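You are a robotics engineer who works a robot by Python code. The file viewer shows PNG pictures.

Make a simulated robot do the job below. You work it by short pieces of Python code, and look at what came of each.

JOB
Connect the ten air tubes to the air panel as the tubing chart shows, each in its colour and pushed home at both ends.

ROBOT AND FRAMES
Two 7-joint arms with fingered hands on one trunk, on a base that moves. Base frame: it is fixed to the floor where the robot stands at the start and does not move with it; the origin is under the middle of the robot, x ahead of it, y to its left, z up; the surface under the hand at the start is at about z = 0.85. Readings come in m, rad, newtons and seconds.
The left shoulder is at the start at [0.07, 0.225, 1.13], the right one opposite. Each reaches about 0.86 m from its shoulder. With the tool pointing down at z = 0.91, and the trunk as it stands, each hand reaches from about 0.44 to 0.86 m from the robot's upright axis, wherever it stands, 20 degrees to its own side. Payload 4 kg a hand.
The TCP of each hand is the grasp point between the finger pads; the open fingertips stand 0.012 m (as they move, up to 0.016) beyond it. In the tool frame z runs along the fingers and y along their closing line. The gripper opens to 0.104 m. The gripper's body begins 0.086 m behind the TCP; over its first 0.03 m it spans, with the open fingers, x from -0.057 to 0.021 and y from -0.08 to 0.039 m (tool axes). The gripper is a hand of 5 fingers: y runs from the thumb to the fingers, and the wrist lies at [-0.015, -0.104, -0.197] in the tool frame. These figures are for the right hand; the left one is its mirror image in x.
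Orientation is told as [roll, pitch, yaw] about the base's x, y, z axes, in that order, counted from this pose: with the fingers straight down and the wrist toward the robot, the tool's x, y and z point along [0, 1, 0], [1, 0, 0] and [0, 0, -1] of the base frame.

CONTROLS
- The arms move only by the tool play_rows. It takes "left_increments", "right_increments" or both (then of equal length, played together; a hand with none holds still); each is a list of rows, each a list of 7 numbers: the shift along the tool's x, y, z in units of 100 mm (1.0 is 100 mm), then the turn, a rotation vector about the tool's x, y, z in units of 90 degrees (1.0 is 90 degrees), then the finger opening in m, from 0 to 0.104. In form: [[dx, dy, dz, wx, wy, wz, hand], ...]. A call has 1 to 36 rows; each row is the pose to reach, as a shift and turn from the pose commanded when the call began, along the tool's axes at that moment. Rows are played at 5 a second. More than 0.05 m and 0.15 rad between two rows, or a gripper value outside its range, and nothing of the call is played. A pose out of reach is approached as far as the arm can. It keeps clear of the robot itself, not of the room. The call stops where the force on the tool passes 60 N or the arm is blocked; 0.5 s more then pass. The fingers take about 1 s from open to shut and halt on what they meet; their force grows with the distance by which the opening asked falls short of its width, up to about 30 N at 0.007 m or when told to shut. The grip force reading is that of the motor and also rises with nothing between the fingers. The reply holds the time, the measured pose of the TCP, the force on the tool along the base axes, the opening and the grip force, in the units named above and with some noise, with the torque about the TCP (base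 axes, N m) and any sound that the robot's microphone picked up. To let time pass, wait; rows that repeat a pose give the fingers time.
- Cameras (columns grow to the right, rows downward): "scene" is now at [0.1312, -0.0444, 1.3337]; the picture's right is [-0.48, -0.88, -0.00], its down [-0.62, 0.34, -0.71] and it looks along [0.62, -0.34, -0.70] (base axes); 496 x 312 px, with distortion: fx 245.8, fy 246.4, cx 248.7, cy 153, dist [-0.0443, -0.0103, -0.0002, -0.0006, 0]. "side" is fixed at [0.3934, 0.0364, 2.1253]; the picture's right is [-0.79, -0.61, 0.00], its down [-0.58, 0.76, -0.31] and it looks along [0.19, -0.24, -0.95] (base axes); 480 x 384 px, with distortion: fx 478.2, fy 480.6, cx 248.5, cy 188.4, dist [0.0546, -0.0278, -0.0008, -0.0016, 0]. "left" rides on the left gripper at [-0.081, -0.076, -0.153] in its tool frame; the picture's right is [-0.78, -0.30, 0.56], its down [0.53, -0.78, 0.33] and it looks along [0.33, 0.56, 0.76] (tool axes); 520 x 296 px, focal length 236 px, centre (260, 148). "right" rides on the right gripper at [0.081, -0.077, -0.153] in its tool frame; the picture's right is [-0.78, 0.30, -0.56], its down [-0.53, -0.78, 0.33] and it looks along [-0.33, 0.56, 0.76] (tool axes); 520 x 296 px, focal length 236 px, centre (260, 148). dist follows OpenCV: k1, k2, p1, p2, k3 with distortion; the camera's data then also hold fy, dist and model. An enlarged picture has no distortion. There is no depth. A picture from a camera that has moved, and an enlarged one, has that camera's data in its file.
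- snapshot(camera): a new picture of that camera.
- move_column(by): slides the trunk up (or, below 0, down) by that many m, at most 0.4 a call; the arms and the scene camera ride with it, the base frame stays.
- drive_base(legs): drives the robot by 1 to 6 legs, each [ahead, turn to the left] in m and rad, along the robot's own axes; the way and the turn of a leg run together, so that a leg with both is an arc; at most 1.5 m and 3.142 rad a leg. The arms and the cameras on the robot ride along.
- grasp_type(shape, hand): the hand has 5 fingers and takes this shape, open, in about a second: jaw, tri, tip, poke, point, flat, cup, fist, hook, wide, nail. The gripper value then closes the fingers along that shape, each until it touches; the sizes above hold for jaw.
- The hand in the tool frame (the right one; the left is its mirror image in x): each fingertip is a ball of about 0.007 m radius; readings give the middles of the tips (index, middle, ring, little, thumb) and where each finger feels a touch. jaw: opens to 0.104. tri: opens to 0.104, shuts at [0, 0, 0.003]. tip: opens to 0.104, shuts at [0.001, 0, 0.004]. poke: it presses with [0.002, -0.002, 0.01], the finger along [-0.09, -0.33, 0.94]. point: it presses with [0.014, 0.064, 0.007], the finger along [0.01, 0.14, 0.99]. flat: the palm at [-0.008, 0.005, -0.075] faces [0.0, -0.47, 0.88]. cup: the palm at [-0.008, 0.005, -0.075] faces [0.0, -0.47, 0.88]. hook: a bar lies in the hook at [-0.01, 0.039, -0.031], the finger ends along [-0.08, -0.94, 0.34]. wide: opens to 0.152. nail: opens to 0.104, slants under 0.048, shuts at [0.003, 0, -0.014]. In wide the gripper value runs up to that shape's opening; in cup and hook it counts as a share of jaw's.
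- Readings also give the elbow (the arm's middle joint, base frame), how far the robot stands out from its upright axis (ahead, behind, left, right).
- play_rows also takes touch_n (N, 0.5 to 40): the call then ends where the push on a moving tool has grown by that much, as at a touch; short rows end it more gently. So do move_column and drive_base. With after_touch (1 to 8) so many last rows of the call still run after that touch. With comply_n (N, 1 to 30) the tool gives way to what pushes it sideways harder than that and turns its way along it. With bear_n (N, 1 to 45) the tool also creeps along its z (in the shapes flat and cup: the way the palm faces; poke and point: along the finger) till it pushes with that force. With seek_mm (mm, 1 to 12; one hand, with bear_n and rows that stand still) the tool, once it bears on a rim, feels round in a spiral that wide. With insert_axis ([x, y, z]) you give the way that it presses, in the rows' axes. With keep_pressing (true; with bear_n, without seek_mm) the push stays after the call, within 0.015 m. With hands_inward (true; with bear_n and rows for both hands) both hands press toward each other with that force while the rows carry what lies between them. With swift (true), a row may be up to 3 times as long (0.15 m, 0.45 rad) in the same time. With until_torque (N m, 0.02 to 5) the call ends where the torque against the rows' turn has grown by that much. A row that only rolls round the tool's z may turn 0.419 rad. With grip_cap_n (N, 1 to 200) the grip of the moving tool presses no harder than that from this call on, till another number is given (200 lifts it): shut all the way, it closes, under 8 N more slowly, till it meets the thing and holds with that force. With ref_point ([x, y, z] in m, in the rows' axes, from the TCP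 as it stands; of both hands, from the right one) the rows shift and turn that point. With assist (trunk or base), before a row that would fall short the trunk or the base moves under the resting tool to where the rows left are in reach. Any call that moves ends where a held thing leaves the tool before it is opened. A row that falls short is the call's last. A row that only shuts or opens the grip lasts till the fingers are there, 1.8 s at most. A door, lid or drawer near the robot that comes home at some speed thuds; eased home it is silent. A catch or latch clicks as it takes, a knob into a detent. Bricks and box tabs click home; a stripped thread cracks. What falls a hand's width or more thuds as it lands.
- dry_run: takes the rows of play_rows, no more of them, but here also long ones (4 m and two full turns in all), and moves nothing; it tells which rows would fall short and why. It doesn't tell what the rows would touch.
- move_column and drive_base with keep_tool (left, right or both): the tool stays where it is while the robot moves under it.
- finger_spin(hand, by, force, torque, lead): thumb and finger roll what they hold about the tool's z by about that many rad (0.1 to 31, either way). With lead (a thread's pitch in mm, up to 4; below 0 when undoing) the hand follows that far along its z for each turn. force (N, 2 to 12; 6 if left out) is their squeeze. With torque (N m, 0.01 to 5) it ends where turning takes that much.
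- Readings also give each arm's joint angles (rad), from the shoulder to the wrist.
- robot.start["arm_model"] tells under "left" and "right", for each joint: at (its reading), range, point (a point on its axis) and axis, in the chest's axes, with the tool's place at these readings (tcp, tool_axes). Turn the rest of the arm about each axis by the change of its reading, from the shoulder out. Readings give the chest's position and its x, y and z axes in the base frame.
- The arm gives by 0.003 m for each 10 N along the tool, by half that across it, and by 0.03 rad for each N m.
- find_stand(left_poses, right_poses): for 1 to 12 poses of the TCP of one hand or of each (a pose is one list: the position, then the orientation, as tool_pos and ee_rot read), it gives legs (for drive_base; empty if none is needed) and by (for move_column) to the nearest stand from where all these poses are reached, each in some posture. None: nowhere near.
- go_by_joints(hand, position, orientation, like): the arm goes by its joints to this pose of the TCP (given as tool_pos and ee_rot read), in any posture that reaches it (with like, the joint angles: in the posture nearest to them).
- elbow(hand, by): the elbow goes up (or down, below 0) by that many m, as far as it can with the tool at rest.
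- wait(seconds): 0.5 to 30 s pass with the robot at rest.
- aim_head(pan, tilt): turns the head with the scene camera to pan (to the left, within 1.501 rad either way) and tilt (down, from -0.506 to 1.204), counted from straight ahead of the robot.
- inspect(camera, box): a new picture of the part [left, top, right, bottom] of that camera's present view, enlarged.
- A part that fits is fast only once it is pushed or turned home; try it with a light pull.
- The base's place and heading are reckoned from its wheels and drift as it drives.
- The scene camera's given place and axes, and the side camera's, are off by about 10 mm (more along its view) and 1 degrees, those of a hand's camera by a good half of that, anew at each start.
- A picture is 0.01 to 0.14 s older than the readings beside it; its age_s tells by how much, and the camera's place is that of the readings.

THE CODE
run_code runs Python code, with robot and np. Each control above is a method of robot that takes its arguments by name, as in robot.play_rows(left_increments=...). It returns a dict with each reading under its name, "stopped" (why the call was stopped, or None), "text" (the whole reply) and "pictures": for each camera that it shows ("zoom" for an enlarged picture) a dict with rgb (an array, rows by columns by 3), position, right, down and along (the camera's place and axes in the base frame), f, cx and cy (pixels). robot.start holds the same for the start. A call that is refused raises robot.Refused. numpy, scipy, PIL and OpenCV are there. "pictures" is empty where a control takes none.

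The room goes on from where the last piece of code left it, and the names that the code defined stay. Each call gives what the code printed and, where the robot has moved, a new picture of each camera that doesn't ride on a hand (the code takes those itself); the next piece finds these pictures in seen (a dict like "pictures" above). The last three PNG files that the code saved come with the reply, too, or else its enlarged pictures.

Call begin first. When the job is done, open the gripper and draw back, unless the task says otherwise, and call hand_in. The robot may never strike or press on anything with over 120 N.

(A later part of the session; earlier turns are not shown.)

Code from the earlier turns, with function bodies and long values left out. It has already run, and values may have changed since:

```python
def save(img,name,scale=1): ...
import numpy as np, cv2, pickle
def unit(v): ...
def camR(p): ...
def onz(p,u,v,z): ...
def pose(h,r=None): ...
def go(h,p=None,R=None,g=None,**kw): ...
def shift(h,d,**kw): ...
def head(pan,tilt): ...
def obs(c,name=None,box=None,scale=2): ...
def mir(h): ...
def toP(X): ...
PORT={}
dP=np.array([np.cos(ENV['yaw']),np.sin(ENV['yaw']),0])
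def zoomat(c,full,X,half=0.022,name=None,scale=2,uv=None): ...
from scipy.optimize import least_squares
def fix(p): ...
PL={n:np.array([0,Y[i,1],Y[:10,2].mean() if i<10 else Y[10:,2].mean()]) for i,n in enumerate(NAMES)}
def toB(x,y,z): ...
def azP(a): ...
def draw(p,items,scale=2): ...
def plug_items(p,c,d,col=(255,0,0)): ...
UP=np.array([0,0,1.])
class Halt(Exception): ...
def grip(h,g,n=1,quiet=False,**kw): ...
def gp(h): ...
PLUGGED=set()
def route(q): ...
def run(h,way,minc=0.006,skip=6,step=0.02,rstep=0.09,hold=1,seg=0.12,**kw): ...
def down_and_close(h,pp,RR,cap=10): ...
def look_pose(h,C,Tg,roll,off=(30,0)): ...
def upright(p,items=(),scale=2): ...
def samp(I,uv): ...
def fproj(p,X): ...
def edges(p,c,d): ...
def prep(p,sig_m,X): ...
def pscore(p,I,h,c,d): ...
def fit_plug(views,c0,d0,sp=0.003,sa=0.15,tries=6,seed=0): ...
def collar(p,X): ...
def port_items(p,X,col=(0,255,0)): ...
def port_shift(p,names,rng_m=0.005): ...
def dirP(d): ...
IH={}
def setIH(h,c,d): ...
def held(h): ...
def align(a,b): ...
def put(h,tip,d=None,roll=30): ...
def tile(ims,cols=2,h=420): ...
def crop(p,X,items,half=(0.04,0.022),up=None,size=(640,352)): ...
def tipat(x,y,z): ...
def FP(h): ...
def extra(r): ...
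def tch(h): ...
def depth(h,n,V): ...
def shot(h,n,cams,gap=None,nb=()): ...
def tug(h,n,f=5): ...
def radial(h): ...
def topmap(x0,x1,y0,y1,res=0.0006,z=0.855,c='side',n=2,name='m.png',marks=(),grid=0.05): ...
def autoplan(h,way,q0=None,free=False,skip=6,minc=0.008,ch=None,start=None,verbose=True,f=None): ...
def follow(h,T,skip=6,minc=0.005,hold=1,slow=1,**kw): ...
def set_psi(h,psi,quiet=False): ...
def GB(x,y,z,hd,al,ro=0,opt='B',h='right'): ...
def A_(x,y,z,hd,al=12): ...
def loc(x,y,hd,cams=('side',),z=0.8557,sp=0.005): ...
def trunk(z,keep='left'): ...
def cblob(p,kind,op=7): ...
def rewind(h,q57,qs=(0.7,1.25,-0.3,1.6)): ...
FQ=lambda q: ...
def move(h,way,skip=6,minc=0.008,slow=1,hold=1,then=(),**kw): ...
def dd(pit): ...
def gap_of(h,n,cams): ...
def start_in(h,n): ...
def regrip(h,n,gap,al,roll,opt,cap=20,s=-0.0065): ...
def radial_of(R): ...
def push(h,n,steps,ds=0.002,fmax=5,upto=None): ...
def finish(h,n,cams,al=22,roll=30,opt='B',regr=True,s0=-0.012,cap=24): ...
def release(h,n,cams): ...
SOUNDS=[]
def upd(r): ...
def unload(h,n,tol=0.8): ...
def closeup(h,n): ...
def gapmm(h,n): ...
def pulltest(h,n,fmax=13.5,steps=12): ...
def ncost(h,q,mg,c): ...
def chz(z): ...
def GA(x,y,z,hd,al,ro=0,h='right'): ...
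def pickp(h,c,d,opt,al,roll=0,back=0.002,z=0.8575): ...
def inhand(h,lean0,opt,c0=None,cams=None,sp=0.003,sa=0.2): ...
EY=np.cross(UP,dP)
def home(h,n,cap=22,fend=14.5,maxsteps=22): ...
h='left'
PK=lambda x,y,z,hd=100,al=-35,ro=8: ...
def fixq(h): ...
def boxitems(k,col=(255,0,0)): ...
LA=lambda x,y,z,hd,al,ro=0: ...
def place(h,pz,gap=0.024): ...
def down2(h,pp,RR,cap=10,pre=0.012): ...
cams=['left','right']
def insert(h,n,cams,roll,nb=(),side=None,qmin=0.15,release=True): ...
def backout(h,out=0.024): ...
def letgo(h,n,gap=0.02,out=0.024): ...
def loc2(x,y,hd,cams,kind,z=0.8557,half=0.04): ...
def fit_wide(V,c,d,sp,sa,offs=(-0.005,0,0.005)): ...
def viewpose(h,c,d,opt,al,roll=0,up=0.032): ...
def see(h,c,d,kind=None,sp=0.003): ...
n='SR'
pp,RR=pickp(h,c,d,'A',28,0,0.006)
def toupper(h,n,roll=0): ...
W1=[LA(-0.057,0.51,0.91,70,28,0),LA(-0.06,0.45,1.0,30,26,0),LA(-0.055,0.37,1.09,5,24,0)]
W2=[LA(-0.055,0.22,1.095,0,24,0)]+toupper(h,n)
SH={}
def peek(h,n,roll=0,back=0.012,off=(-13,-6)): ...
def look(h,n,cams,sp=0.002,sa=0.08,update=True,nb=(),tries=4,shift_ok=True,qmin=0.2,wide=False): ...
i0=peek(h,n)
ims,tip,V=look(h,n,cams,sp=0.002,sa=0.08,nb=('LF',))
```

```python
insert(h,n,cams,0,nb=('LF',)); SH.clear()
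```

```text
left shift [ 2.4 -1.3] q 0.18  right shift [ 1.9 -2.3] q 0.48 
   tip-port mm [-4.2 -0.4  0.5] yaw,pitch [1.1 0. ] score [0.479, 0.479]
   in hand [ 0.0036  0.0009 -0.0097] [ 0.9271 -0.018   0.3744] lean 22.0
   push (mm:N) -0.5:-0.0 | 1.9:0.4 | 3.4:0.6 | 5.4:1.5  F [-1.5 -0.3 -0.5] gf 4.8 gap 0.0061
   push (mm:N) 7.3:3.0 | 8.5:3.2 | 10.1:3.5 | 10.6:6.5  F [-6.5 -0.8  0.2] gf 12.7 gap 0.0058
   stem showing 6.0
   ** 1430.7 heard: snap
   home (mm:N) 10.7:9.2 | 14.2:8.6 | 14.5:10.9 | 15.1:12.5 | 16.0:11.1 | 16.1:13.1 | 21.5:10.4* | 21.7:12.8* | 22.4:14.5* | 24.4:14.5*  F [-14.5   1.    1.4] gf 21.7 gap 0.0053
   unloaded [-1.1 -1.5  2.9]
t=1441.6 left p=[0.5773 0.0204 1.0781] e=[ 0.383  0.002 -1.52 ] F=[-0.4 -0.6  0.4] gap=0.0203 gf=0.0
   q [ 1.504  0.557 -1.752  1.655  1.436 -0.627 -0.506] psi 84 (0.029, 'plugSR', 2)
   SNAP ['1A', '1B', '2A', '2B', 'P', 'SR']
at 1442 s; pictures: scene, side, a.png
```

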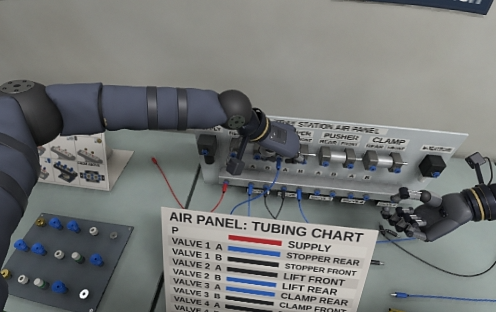

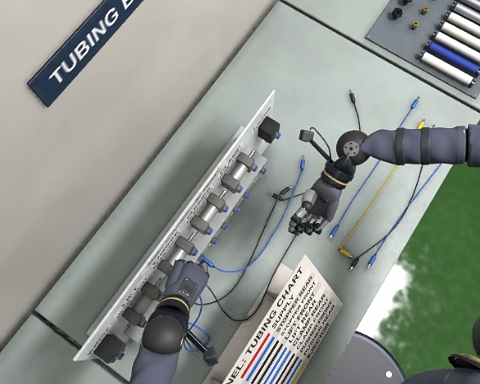

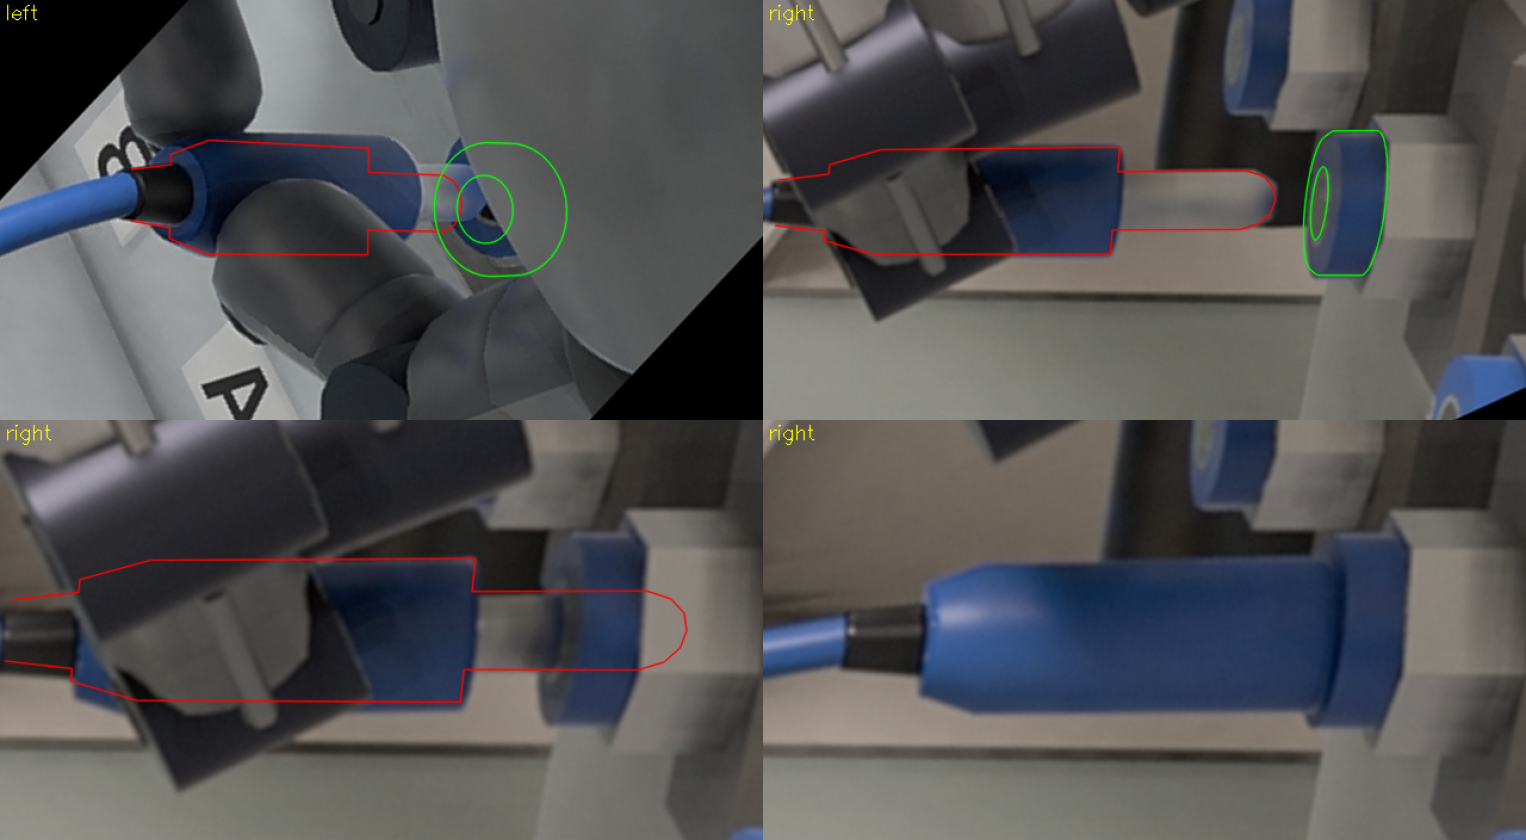

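```python
move(h,[LA(-0.05,0.14,1.13,0,22,0),LA(-0.05,0.38,1.14,10,22,0),LA(0.0,0.48,1.05,40,25,0)],skip=2,minc=0.003)
trunk(1.28,'both'); fixq('right'); fixq('left')
n='SUP'
c=toB(0.125,0.55,0.8557); d=azP(50)
vp=viewpose(h,c,d,'A',28)
move(h,[(vp[0]+UP*0.05,vp[1]),vp],skip=2,minc=0.002); grip(h,0.024,n=2,quiet=True)
c,d,i0=see(h,c,d,'red')
pp,RR=pickp(h,c,d,'A',28,0,0.007)
IH[h]=(np.array([0.003,-0.001,-0.008]),unit([0.91,0,0.42]))
W=[LA(0.09,0.53,0.91,45,28,0),LA(0.0,0.48,1.0,25,26,0),LA(-0.05,0.40,1.075,5,24,0)]+toupper(h,n)
T=autoplan(h,[(pp,RR)]+W+[put(h,PORT[n]+dP*0.016,dP,0)],skip=2,minc=0.001,f=FQ)
save(tile(i0+[fix(obs('right'))['rgb']]),'a.png')
```

```text
plan 17 rows cost 0.6 min margin 0.30 min arm clear 0.131 psi [83, 82, 82, 82, 82, 82, 82, 82, 82, 82, 82, 82, 82, 82, 82, 82, 82] 
     q0 [ 1.5   0.56 -1.75  1.66  1.44 -0.63 -0.51] q1 [ 1.19  1.28 -1.5   1.68  1.25 -0.54 -0.42]
t=1445.7 left p=[0.5764 0.4062 1.0373] e=[ 0.433  0.011 -0.8  ] F=[0.  0.8 0.9] gap=0.0207 gf=0.1
   q [ 1.35  1.27 -1.73  1.68  1.25 -0.48 -0.36] psi 78 (0.091, 'plate', 4)
   trunk 1.2819 None (0.092, 'plate', 4) (0.051, 'chart', 12)
   plan 9 rows cost 0.8 min margin 0.30 min arm clear 0.045 psi [85, 82, 82, 82, 82, 82, 82, 82, 82] 
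     q0 [ 1.47  1.33 -1.63  1.75  1.36 -0.68 -0.44] q1 [ 1.08  0.93 -1.46  0.99  1.51 -0.38 -0.76]
t=1449.9 left p=[0.6742 0.4841 0.8796] e=[ 0.484 -0.007 -0.627] F=[-0.2  0.4  0.3] gap=0.0207 gf=0.0
   q [ 1.17  0.94 -1.63  0.99  1.63 -0.32 -0.77] psi 76 (0.036, 'table', 2)
   blob [0.1269 0.5504 0.8557]
   plug at [0.1244 0.5487 0.8557] heading 43.9 score 0.53
   plan 21 rows cost 1.9 min margin 0.30 min arm clear 0.042 psi [76, 82, 82, 82, 82, 82, 82, 82, 82, 82, 82] 
     q0 [ 1.17  0.94 -1.63  0.99  1.63 -0.32 -0.77] q1 [ 1.64  1.06 -1.79  1.77  1.88 -0.69 -1.1 ]
at 1450 s; pictures: scene, side, a.png
```

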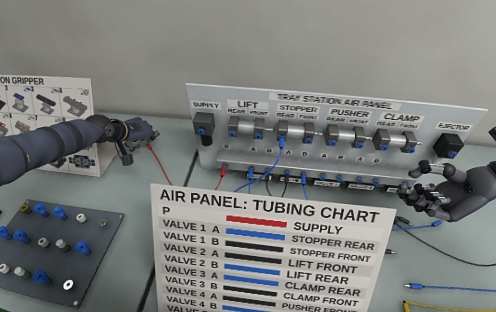

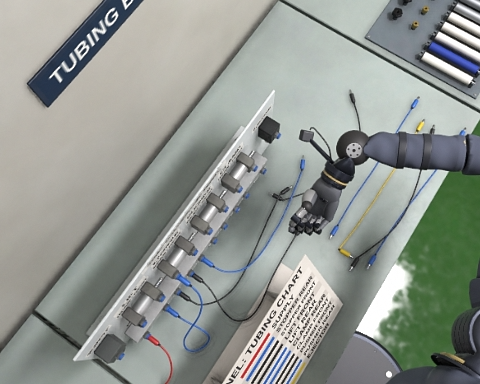

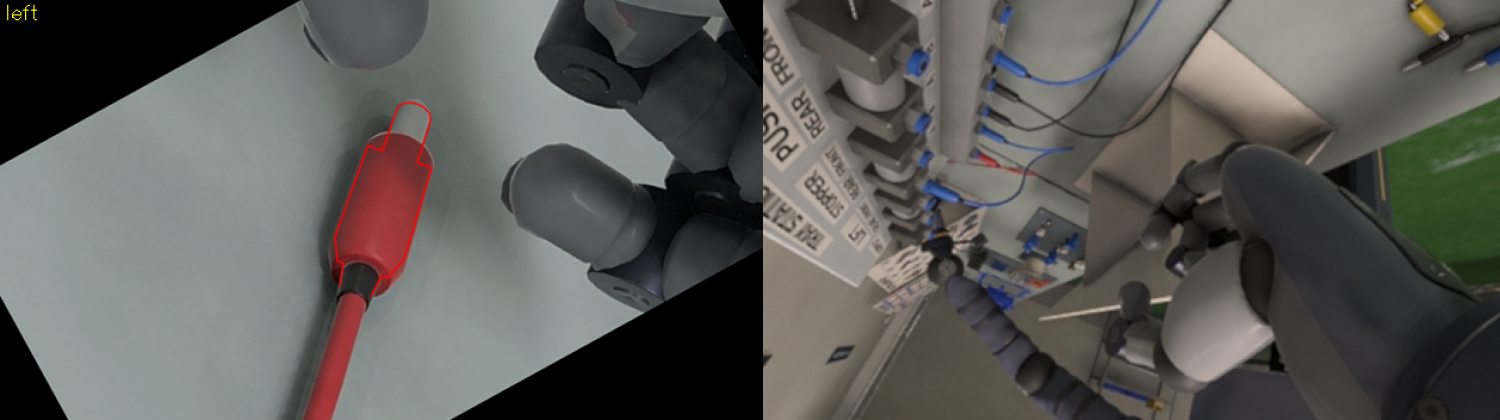

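```python
i0=down2(h,pp,RR,cap=10,pre=0.016)
move(h,W,skip=2,slow=1.5,minc=0.002,then=[put(h,PORT[n]+dP*0.016,dP,0)])
SH.clear(); ims,tip,V=look(h,n,cams,sp=0.003,sa=0.2,wide=True)
i1=peek(h,n)
go(h,*put(h,PORT[n]-dP*0.008,dP,0),step=0.008,hold=3,quiet=True)
ims,tip,V=look(h,n,cams,sp=0.002,sa=0.08)
save(tile([i0[1],i1]+ims),'a.png')
```

```text
t=1454.5 left p=[0.693  0.4788 0.8471] e=[ 0.488  0.002 -0.742] F=[ 0.4 -0.2  1.7] gap=0.0239 gf=0.2
   left_touch: [[-0.0051, 0.0149, -0.0055], -, -, -, -]
   stopped in row 8 (left hand): the force on the tool changed by as much as was asked; the commanded pose now lies on the row's line, as far along as the tool got
   off the wanted place mm (panel) [ 2.1 -0.3  0.3]
t=1459.8 left p=[0.6926 0.479  0.8586] e=[ 0.488  0.002 -0.741] F=[ 0.4 -0.3 -0.4] gap=0.0055 gf=4.5
   left_touch: [[-0.0021, 0.0026, -0.0112], -, -, -, [-0.0036, -0.0085, -0.0127]]
   plan 18 rows cost 1.2 min margin 0.30 min arm clear 0.042 psi [85, 82, 82, 82, 82, 82, 82, 82, 82, 82, 82, 82, 82, 82, 82, 82, 82, 82] 
     q0 [ 1.04  0.82 -1.39  0.77  1.89 -0.43 -1.28] q1 [ 1.64  1.06 -1.79  1.77  1.88 -0.69 -1.1 ]
t=1464.4 left p=[0.5432 0.2173 1.0515] e=[ 0.427 -0.004 -1.499] F=[0.1 1.1 0.4] gap=0.0046 gf=4.1
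   left_touch: [[-0.0022, 0.0035, -0.0108], -, -, -, [-0.0024, -0.0073, -0.0107]]
   q [ 1.38  1.12 -1.48  1.87  1.71 -0.79 -1.  ] psi 91 (0.033, 'uports', 12)
    left shift [ 3.2 -1. ] q 0.11  right shift [-0.8 -0.5] q 0.53 
   tip-port mm [-7.8  4.1 -0.7] yaw,pitch [3.3 0.5] score [0.528, 0.528]
   in hand [ 0.0059 -0.0033 -0.0075] [ 0.9123 -0.0549  0.4058] lean 23.9
   peek offset mm [45.3 20.1]
t=1466.0 left p=[0.5375 0.2609 1.0735] e=[ 0.423  0.001 -1.557] F=[-0.3 -0.6  0.1] gap=0.0046 gf=4.8
   left_touch: [[-0.0017, 0.0024, -0.0118], -, -, -, [-0.0035, -0.0084, -0.0111]]
   q [ 1.382  1.21  -1.41   1.831  1.883 -0.904 -1.215] psi 92 (0.051, 'uports', 2)
   shift [ 3.4 -2. ] q 0.50
    left shift [ 3.9 -4.9] q 0.08  right shift [-0.5 -0. ] q 0.53 
   tip-port mm [-8.9 -1.3 -0.7] yaw,pitch [ 0.4 -0.6] score [0.627, 0.627]
   in hand [ 0.0054 -0.0029 -0.0078] [ 0.9093 -0.0672  0.4108] lean 24.3
at 1468 s; pictures: scene, side, a.png
```

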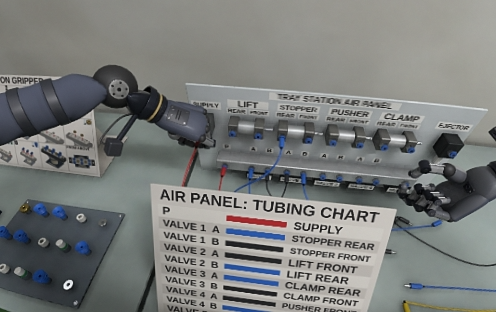

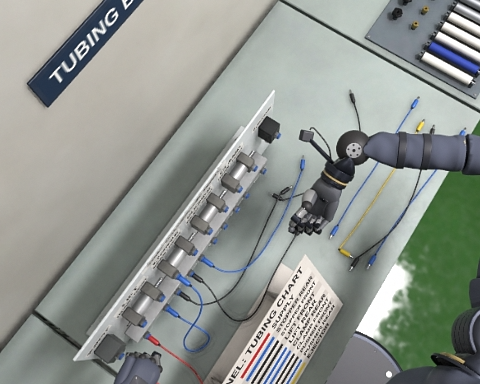

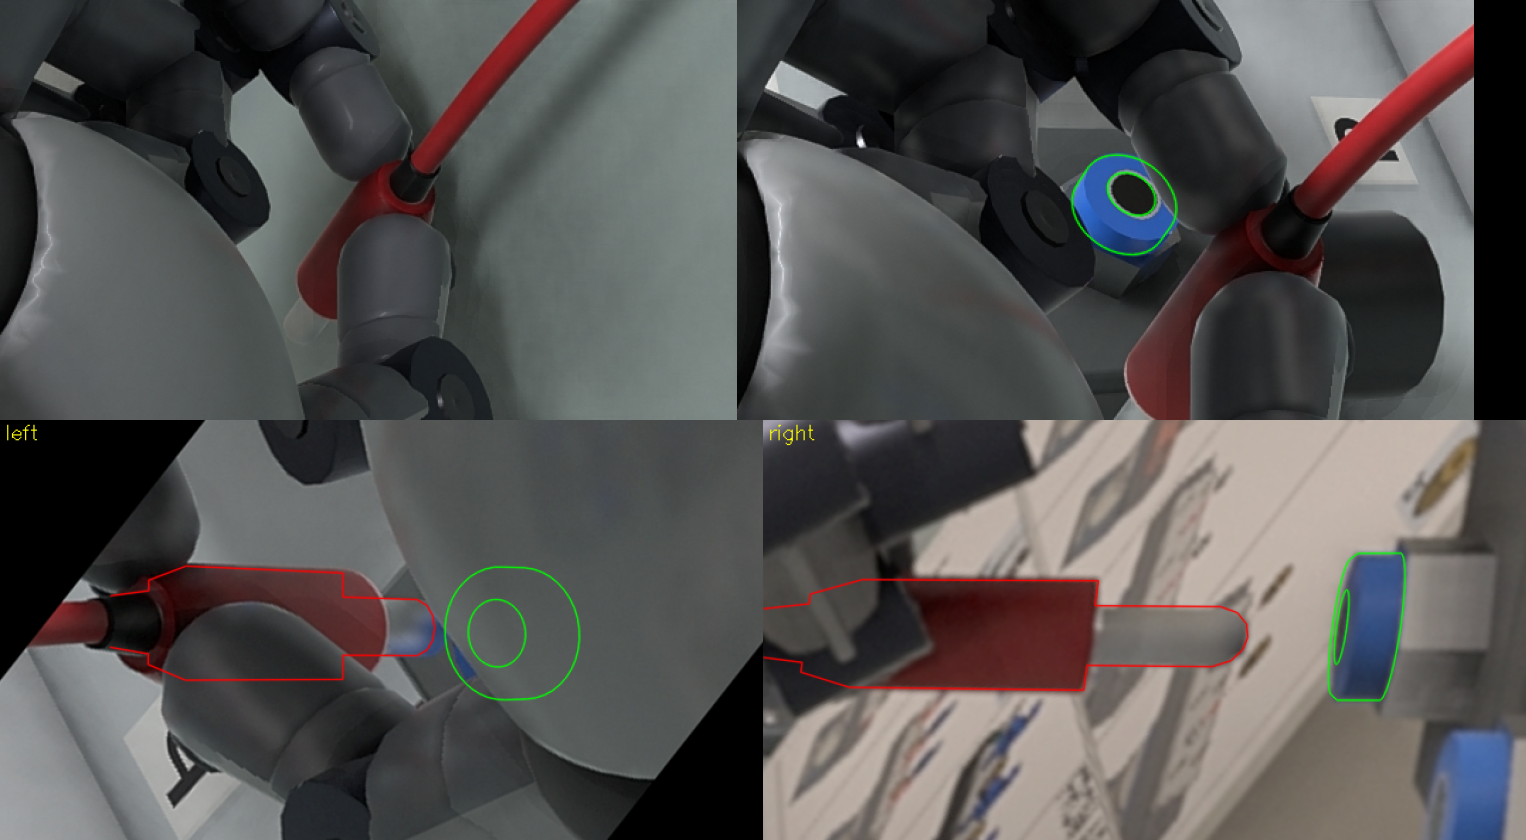

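```python
insert(h,n,cams,0); SH.clear()
```

```text
left shift [ 2.7 -0.7] q 0.16  right shift [-0.4 -0. ] q 0.52 
   tip-port mm [-5.1 -0.2  0.4] yaw,pitch [0.5 0. ] score [0.583, 0.583]
   in hand [ 0.0068 -0.0016 -0.0071] [ 0.9105 -0.0679  0.4079] lean 24.1
   push (mm:N) 0.3:0.4 | 0.1:2.8 | 0.5:4.4  F [-4.4 -0.1 -0.4] gf 9.9 gap 0.0046
   push (mm:N) 4.2:5.6  F [-5.6  0.6 -0.7] gf 12.8 gap 0.0043
Traceback (most recent call last):
  File "code179", line 1, in <module>
    insert(h,n,cams,0); SH.clear()
    ~~~~~~^^^^^^^^^^^^
  File "code153", line 8, in insert
    if x<0.006: save(tile(ims+shot(h,n,cams)),'a.png'); raise Halt('stuck at the mouth')
                                                        ^^^^^^^^^^^^^^^^^^^^^^^^^^^^^^^^
Halt: stuck at the mouth
at 1475 s; pictures: scene, side, a.png
```

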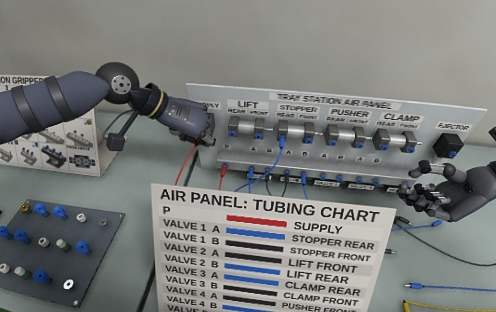

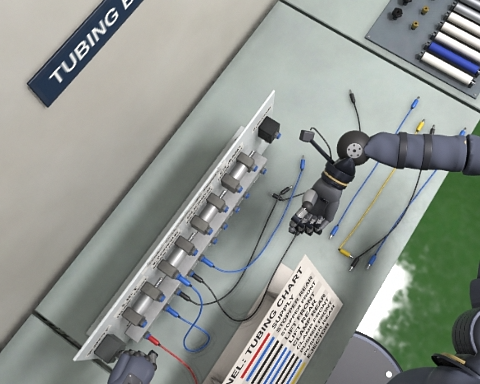

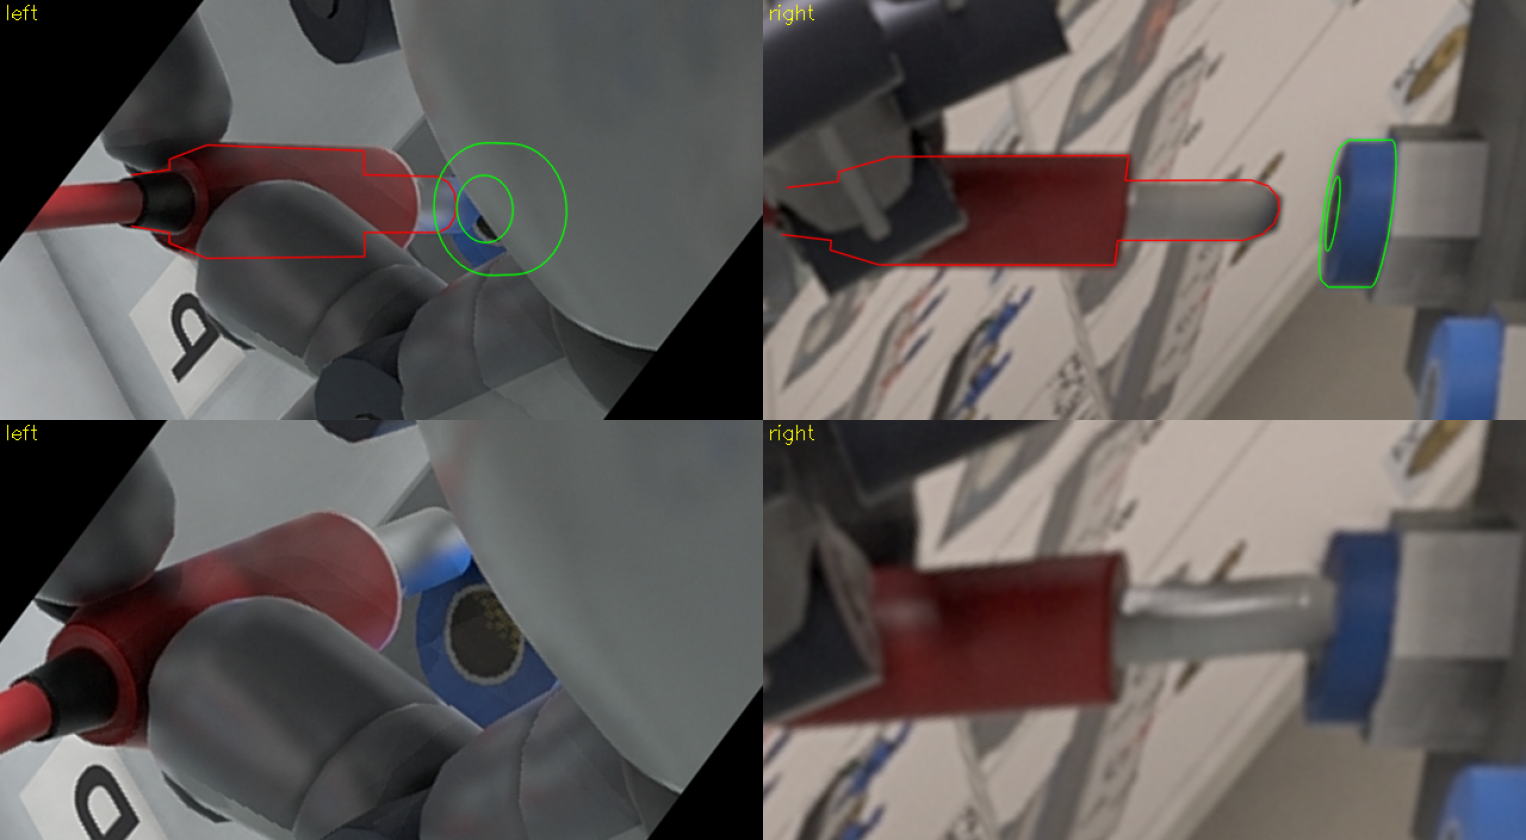

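```python
shift(h,-dP*0.011,step=0.004,hold=3)
c0,d0=held(h); IH[h]=(IH[h][0],unit(IH[h][1]+np.array([0,0.1,0])))
ims,tip,V=look(h,n,cams,sp=0.003,sa=0.2,wide=True)
save(tile(ims),'a.png')
```

```text
t=1476.4 left p=[0.5456 0.217  1.0528] e=[ 0.424 -0.006 -1.57 ] F=[-0.1  0.1 -0.1] gap=0.0037 gf=5.2
   left_touch: [[-0.0002, 0.0037, -0.0068], -, -, -, [0.0, -0.0066, -0.007]]
    left shift [ 4.7 -1.8] q 0.20  right shift [1.1 1.5] q 0.52 
   tip-port mm [-9.5 -2.   4.2] yaw,pitch [-8.5  1.1] score [0.416, 0.415]
   in hand [ 0.0036 -0.0034 -0.0122] [0.9163 0.08   0.3924] lean 23.1
at 1476 s; pictures: scene, side, a.png
```

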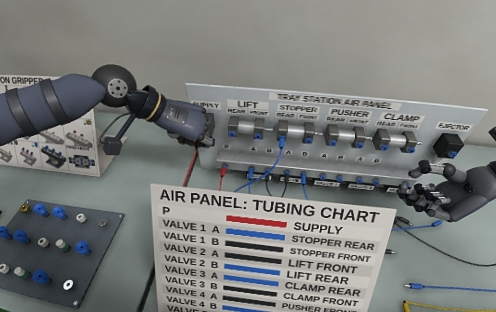

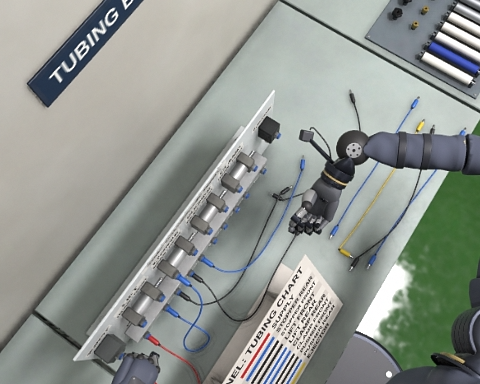

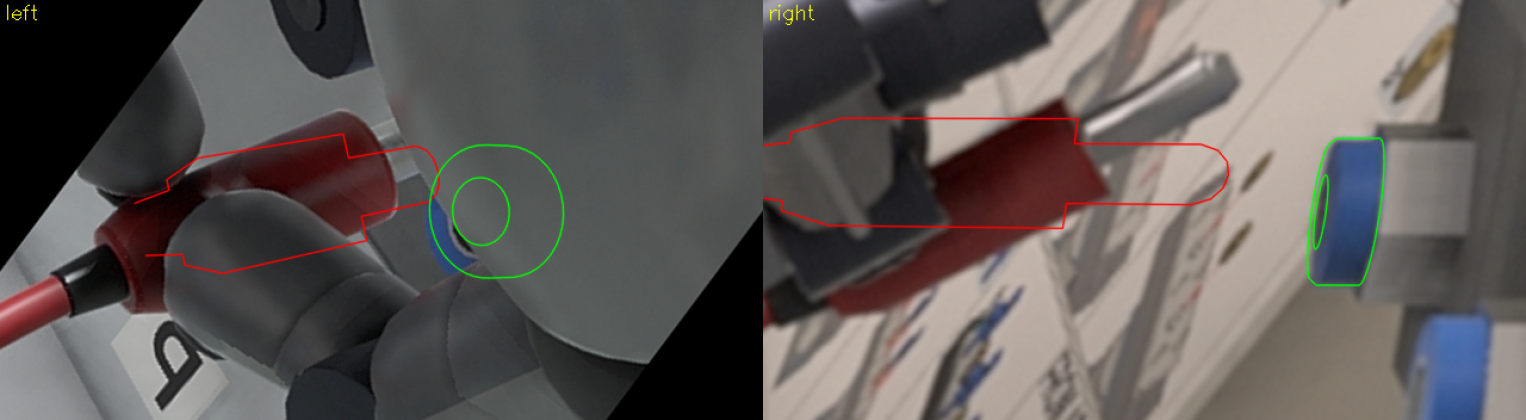

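```python
W=[LA(-0.06,0.36,1.06,5,20,0),LA(-0.04,0.46,0.98,35,15,0),LA(0.0,0.52,0.89,55,10,0)]
move(h,W,skip=2,slow=1.5,minc=0.002)
place(h,LA(0.005,0.525,0.853,55,10,0))
c=toB(0.008,0.528,0.8557); d=azP(55); vp=viewpose(h,c,d,'A',28)
move(h,[vp],skip=2,minc=0.002)
c,d,i0=see(h,c,d,'red')
save(tile(i0+[fix(obs('left'))['rgb']]),'a.png')
```

```text
plan 13 rows cost 0.7 min margin 0.30 min arm clear 0.079 psi [90, 82, 82, 82, 82, 82, 82, 82, 82, 82, 82, 82, 82] 
     q0 [ 1.43  1.11 -1.52  1.83  1.82 -0.81 -1.13] q1 [ 0.91  1.17 -1.31  1.38  1.51 -0.52 -0.47]
t=1481.4 left p=[0.5712 0.4428 0.8764] e=[ 0.171  0.    -0.543] F=[ 0.3  0.2 -0.5] gap=0.0 gf=10.5
   stopped in row 6 (left hand): the held thing left the tool; the commanded pose is now the measured one
Traceback (most recent call last):
  File "code181", line 2, in <module>
    move(h,W,skip=2,slow=1.5,minc=0.002)
    ~~~~^^^^^^^^^^^^^^^^^^^^^^^^^^^^^^^^
  File "code89", line 8, in move
    follow(h,T,skip=skip,minc=min(minc,0.005),slow=slow,hold=hold,**kw)
    ~~~~~~^^^^^^^^^^^^^^^^^^^^^^^^^^^^^^^^^^^^^^^^^^^^^^^^^^^^^^^^^^^^^
  File "code31", line 6, in path
    if r['stopped'] and not ok and 'touch_n' not in kw: raise Halt(r['stopped'])
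                                                        ^^^^^^^^^^^^^^^^^^^^^^^^
Halt: stopped in row 6 (left hand): the held thing left the tool; the commanded pose is now the measured one
at 1481 s; pictures: scene, side
```

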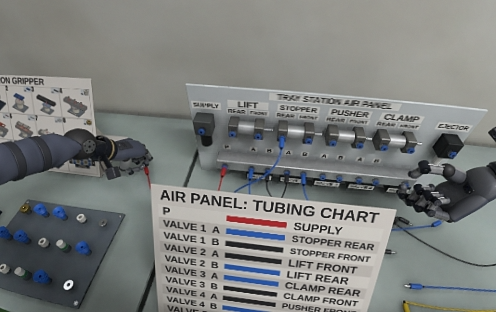

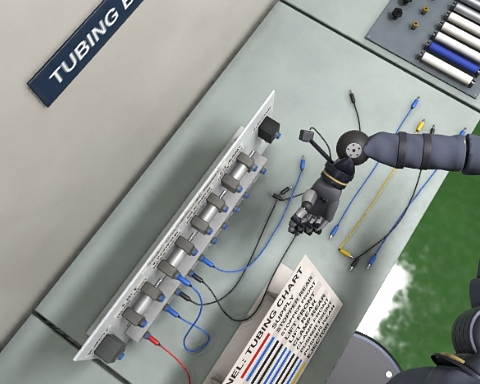

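```python
print(SOUNDS[-3:])
grip(h,0.024,n=4,quiet=True); shift(h,UP*0.02,quiet=True)
l=fix(obs('left')); sc=fix(obs('scene'))
print(toP(onz(sc,146,171,0.8557)))
save(l['rgb'],'a.png',2)
topmap(-0.2,0.15,0.3,0.7,res=0.0006,c='scene',n=1,name='m.png')
```

```text
[(1195.4, 'heard: snap'), (1321.8, 'heard: snap'), (1430.7, 'heard: snap')]
[[0.0196 0.516  0.8557]]
at 1484 s; pictures: scene, side, a.png, m.png
```

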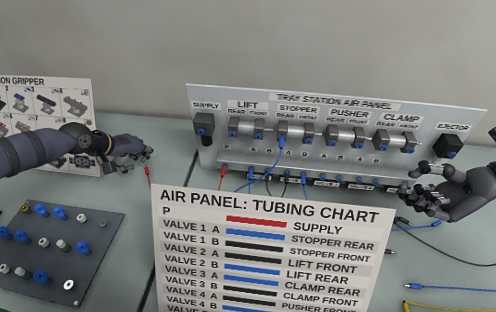

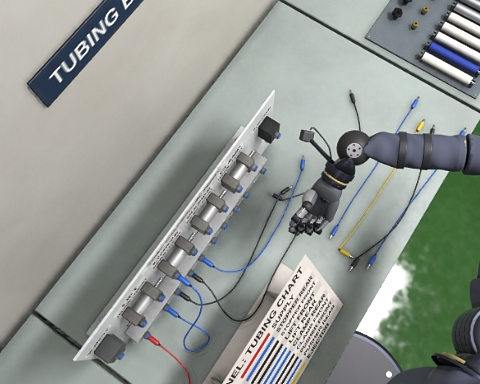

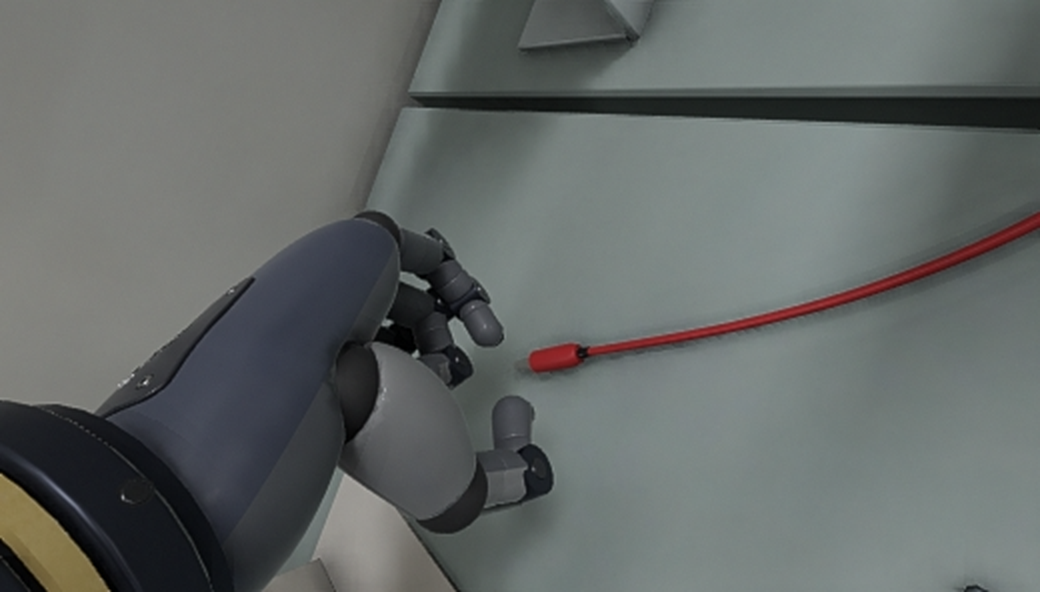

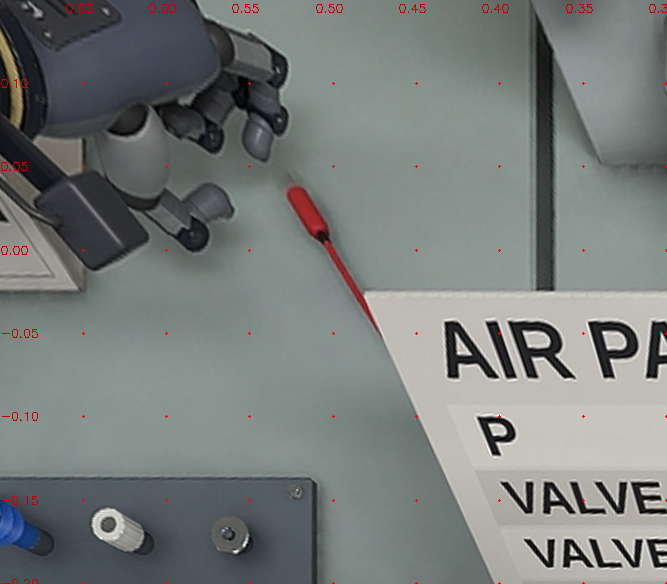

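```python
def start_in(h,n):
    out=[]; F=np.zeros(3)
    for i in range(7):
        r=shift(h,dP*0.0015,step=0.003,hold=3,quiet=True); F=FP(h); c,d=held(h); x=(toP(c+d*0.029)[0]-PL[n])[0]; out.append('%.1f:%.1f'%(x*1000,-F[0]))
        if -F[0]>1.7 and x<0.003: print('   mouth',' | '.join(out),F.round(1)); return None
        if -F[0]>3 or x>0.0045: break
    print('   mouth',' | '.join(out))
    grip(h,0.0,n=4,grip_cap_n=13,quiet=True)
    return push(h,n,5,0.002,fmax=5.5,upto=0.0115)
def insert(h,n,cams,roll,nb=(),side=None,qmin=0.15,release=True,bias=(0,0),near=0.0045):
    side=side or cams[1:2]
    go(h,*put(h,PORT[n]-dP*near,dP,roll),step=0.004,rstep=0.05,hold=3,quiet=True); SH.clear()
    ims,tip,V=look(h,n,cams,sp=0.0015,sa=0.05,nb=nb,qmin=qmin)
    if np.hypot(tip[1],tip[2])>0.0035: save(tile(ims),'a.png'); raise Halt('far off')
    go(h,*put(h,PORT[n]-dP*0.002+EY*bias[0]+UP*bias[1],dP,roll),step=0.004,rstep=0.05,hold=3,quiet=True)
    s=start_in(h,n)
    if s is None:
        i1=shot(h,n,cams); shift(h,-dP*0.004,step=0.003,hold=2,quiet=True); save(tile(ims+i1),'a.png'); raise Halt('met the collar')
    g,i1=gap_of(h,n,side); print('   stem showing %.1f'%(g*1000))
    if g>0.011: save(tile(ims+shot(h,n,cams)),'a.png'); raise Halt('not in')
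    s=home(h,n) or s
    if s and release: letgo(h,n)
    save(tile(ims+i1+shot(h,n,side)),'a.png'); print('   SNAP' if s else '   NO SNAP',sorted(PLUGGED)); return s
c=toB(0.022,0.516,0.8557); d=azP(30); vp=viewpose(h,c,d,'A',33)
move(h,[vp],skip=2,minc=0.002)
c,d,i0=see(h,c,d,'red')
pp,RR=pickp(h,c,d,'A',33,0,0.004)
IH[h]=(np.array([0.001,-0.001,-0.0085]),unit([0.87,0,0.49]))
W=[LA(0.005,0.50,0.91,28,32,0),LA(-0.03,0.46,1.0,18,30,0),LA(-0.05,0.40,1.075,5,29,0)]+toupper(h,n)
T=autoplan(h,[(pp,RR)]+W+[put(h,PORT[n]+dP*0.016,dP,0)],skip=2,minc=0.001,f=FQ)
i1=down2(h,pp,RR,cap=10,pre=0.016)
move(h,W,skip=2,slow=1.5,minc=0.002,then=[put(h,PORT[n]+dP*0.016,dP,0)])
SH.clear(); ims,tip,V=look(h,n,cams,sp=0.003,sa=0.2,wide=True,qmin=0.15)
save(tile(i0+i1[1:]+ims),'a.png')
```

```text
plan 7 rows cost 0.6 min margin 0.30 min arm clear 0.079 psi [75, 82, 82, 82, 82, 82, 82] 
     q0 [ 1.18  1.21 -1.63  1.42  1.6  -0.47 -0.45] q1 [ 0.71  1.21 -1.14  1.44  1.63 -0.33 -1.2 ]
t=1485.2 left p=[0.5793 0.4504 0.8794] e=[ 0.576 -0.001 -0.977] F=[ 0.3  0.6 -0.6] gap=0.024 gf=0.1
   q [ 0.99  1.23 -1.52  1.44  1.8  -0.23 -1.25] psi 74 (0.034, 'table', 2)
   blob [0.0188 0.5135 0.8557]
   plug at [0.0147 0.5119 0.8557] heading 31.1 score 0.51
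   plan 18 rows cost 1.3 min margin 0.58 min arm clear 0.096 psi [75, 82, 82, 82, 82, 82, 82, 82, 82, 82, 82, 82, 82, 82, 82, 82, 82, 82] 
     q0 [ 0.94  1.23 -1.47  1.44  1.76 -0.24 -1.24] q1 [ 1.63  1.08 -1.79  1.82  1.79 -0.62 -1.08]
t=1489.2 left p=[0.5884 0.4365 0.8473] e=[ 0.578  0.003 -0.96 ] F=[-0.9 -0.1  0.8] gap=0.0239 gf=0.1
   left_touch: [[-0.0053, 0.0152, -0.0063], -, -, -, -]
   stopped in row 8 (left hand): the force on the tool changed by as much as was asked; the commanded pose now lies on the row's line, as far along as the tool got
   off the wanted place mm (panel) [ 0.7 -0.2 -0.4]
t=1494.7 left p=[0.5864 0.4352 0.8584] e=[ 0.578  0.007 -0.96 ] F=[ 0.1 -0.2  0.1] gap=0.0059 gf=4.4
   left_touch: [[-0.0024, 0.0034, -0.0114], -, -, -, [-0.0022, -0.0075, -0.0113]]
   plan 16 rows cost 1.2 min margin 0.58 min arm clear 0.105 psi [82, 82, 82, 82, 82, 82, 82, 82, 82, 82, 82, 82, 82, 82, 82, 82] 
     q0 [ 0.73  1.15 -1.2   1.41  1.47 -0.29 -1.04] q1 [ 1.63  1.08 -1.79  1.82  1.79 -0.62 -1.08]
t=1498.7 left p=[0.5465 0.2184 1.0537] e=[ 0.511  0.    -1.502] F=[-0.2  0.1 -0.3] gap=0.0059 gf=4.3
   left_touch: [[-0.0019, 0.0042, -0.0111], -, -, -, [-0.0021, -0.0084, -0.0108]]
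   q [ 1.32  1.14 -1.42  1.92  1.61 -0.74 -0.98] psi 92 (0.036, 'uports', 12)
    left shift [ 3.8 -1.7] q 0.30  right shift [ 2. -1.] q 0.52 
   tip-port mm [-6.7  0.8 -0.2] yaw,pitch [ 0.6 -1.6] score [0.644, 0.634]
   in hand [ 0.0042 -0.0005 -0.0075] [ 0.8585 -0.0107  0.5127] lean 30.8
at 1499 s; pictures: scene, side, a.png
```

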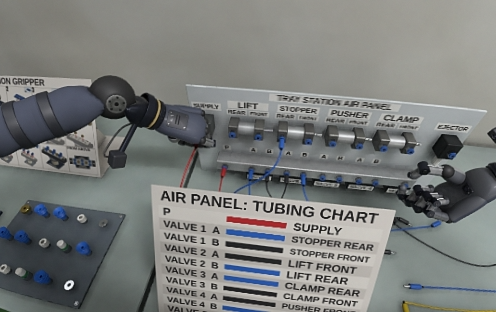

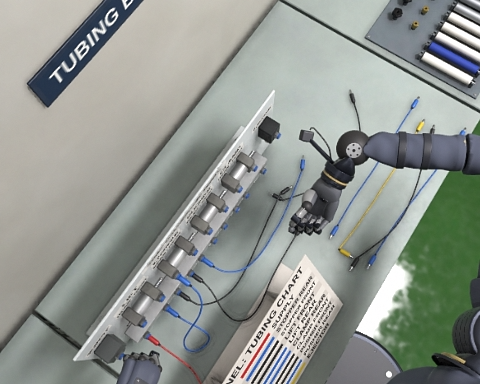

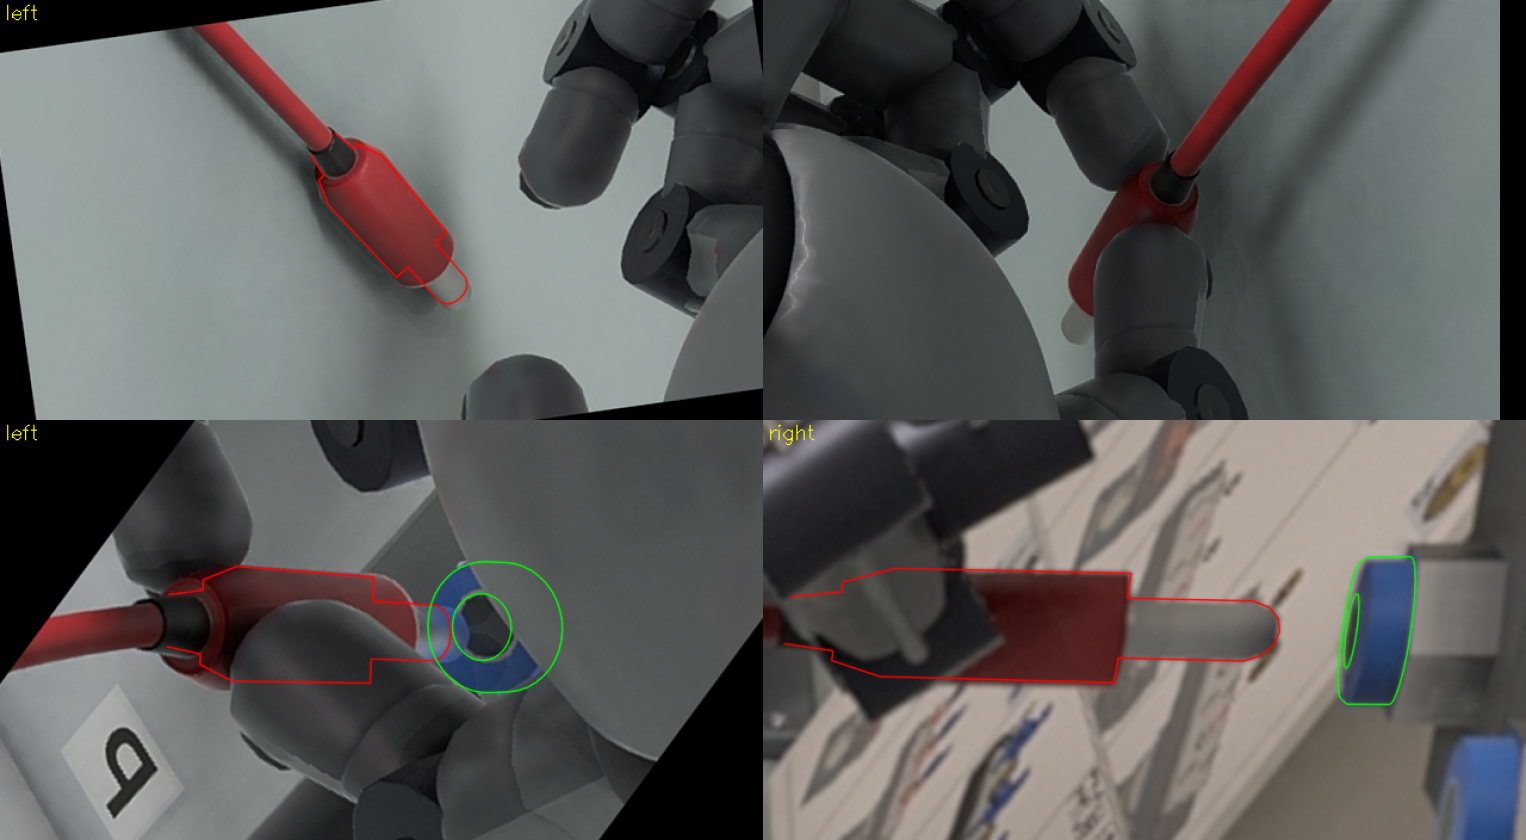

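```python
insert(h,n,cams,0)
```

```text
left shift [ 3.2 -1. ] q 0.28  right shift [0.9 1.5] q 0.52 
   tip-port mm [-4.4  0.7 -0.2] yaw,pitch [0.9 1.1] score [0.603, 0.59]
   in hand [ 0.0031 -0.002  -0.0069] [ 0.869  -0.024   0.4942] lean 29.6
   mouth -0.3:0.2 | 0.9:0.2 | 2.3:0.2 | 3.7:0.6 | 4.9:1.8
   push (mm:N) 6.1:3.0 | 8.0:3.9 | 9.8:3.0 | 9.5:5.4 | 10.1:6.9  F [-6.9  0.  -0.6] gf 13.0 gap 0.0056
   stem showing 5.2
   ** 1515.0 heard: snap
   home (mm:N) 12.3:10.2 | 13.2:12.1 | 16.1:9.1* | 16.4:10.6* | 17.1:13.6* | 17.5:15.1*  F [-15.1   2.1   1. ] gf 22.3 gap 0.0047
   unloaded [-0.9  0.9  1.4]
t=1524.8 left p=[0.5579 0.2184 1.0765] e=[ 0.522 -0.009 -1.529] F=[ 1.  -0.1  0.3] gap=0.0199 gf=0.1
   q [ 1.335  1.129 -1.367  1.881  1.681 -0.801 -1.047] psi 94 (0.029, 'plugSUP', 2)
   SNAP ['1A', '1B', '2A', '2B', 'P', 'SR', 'SUP']
at 1525 s; pictures: scene, side, a.png
```

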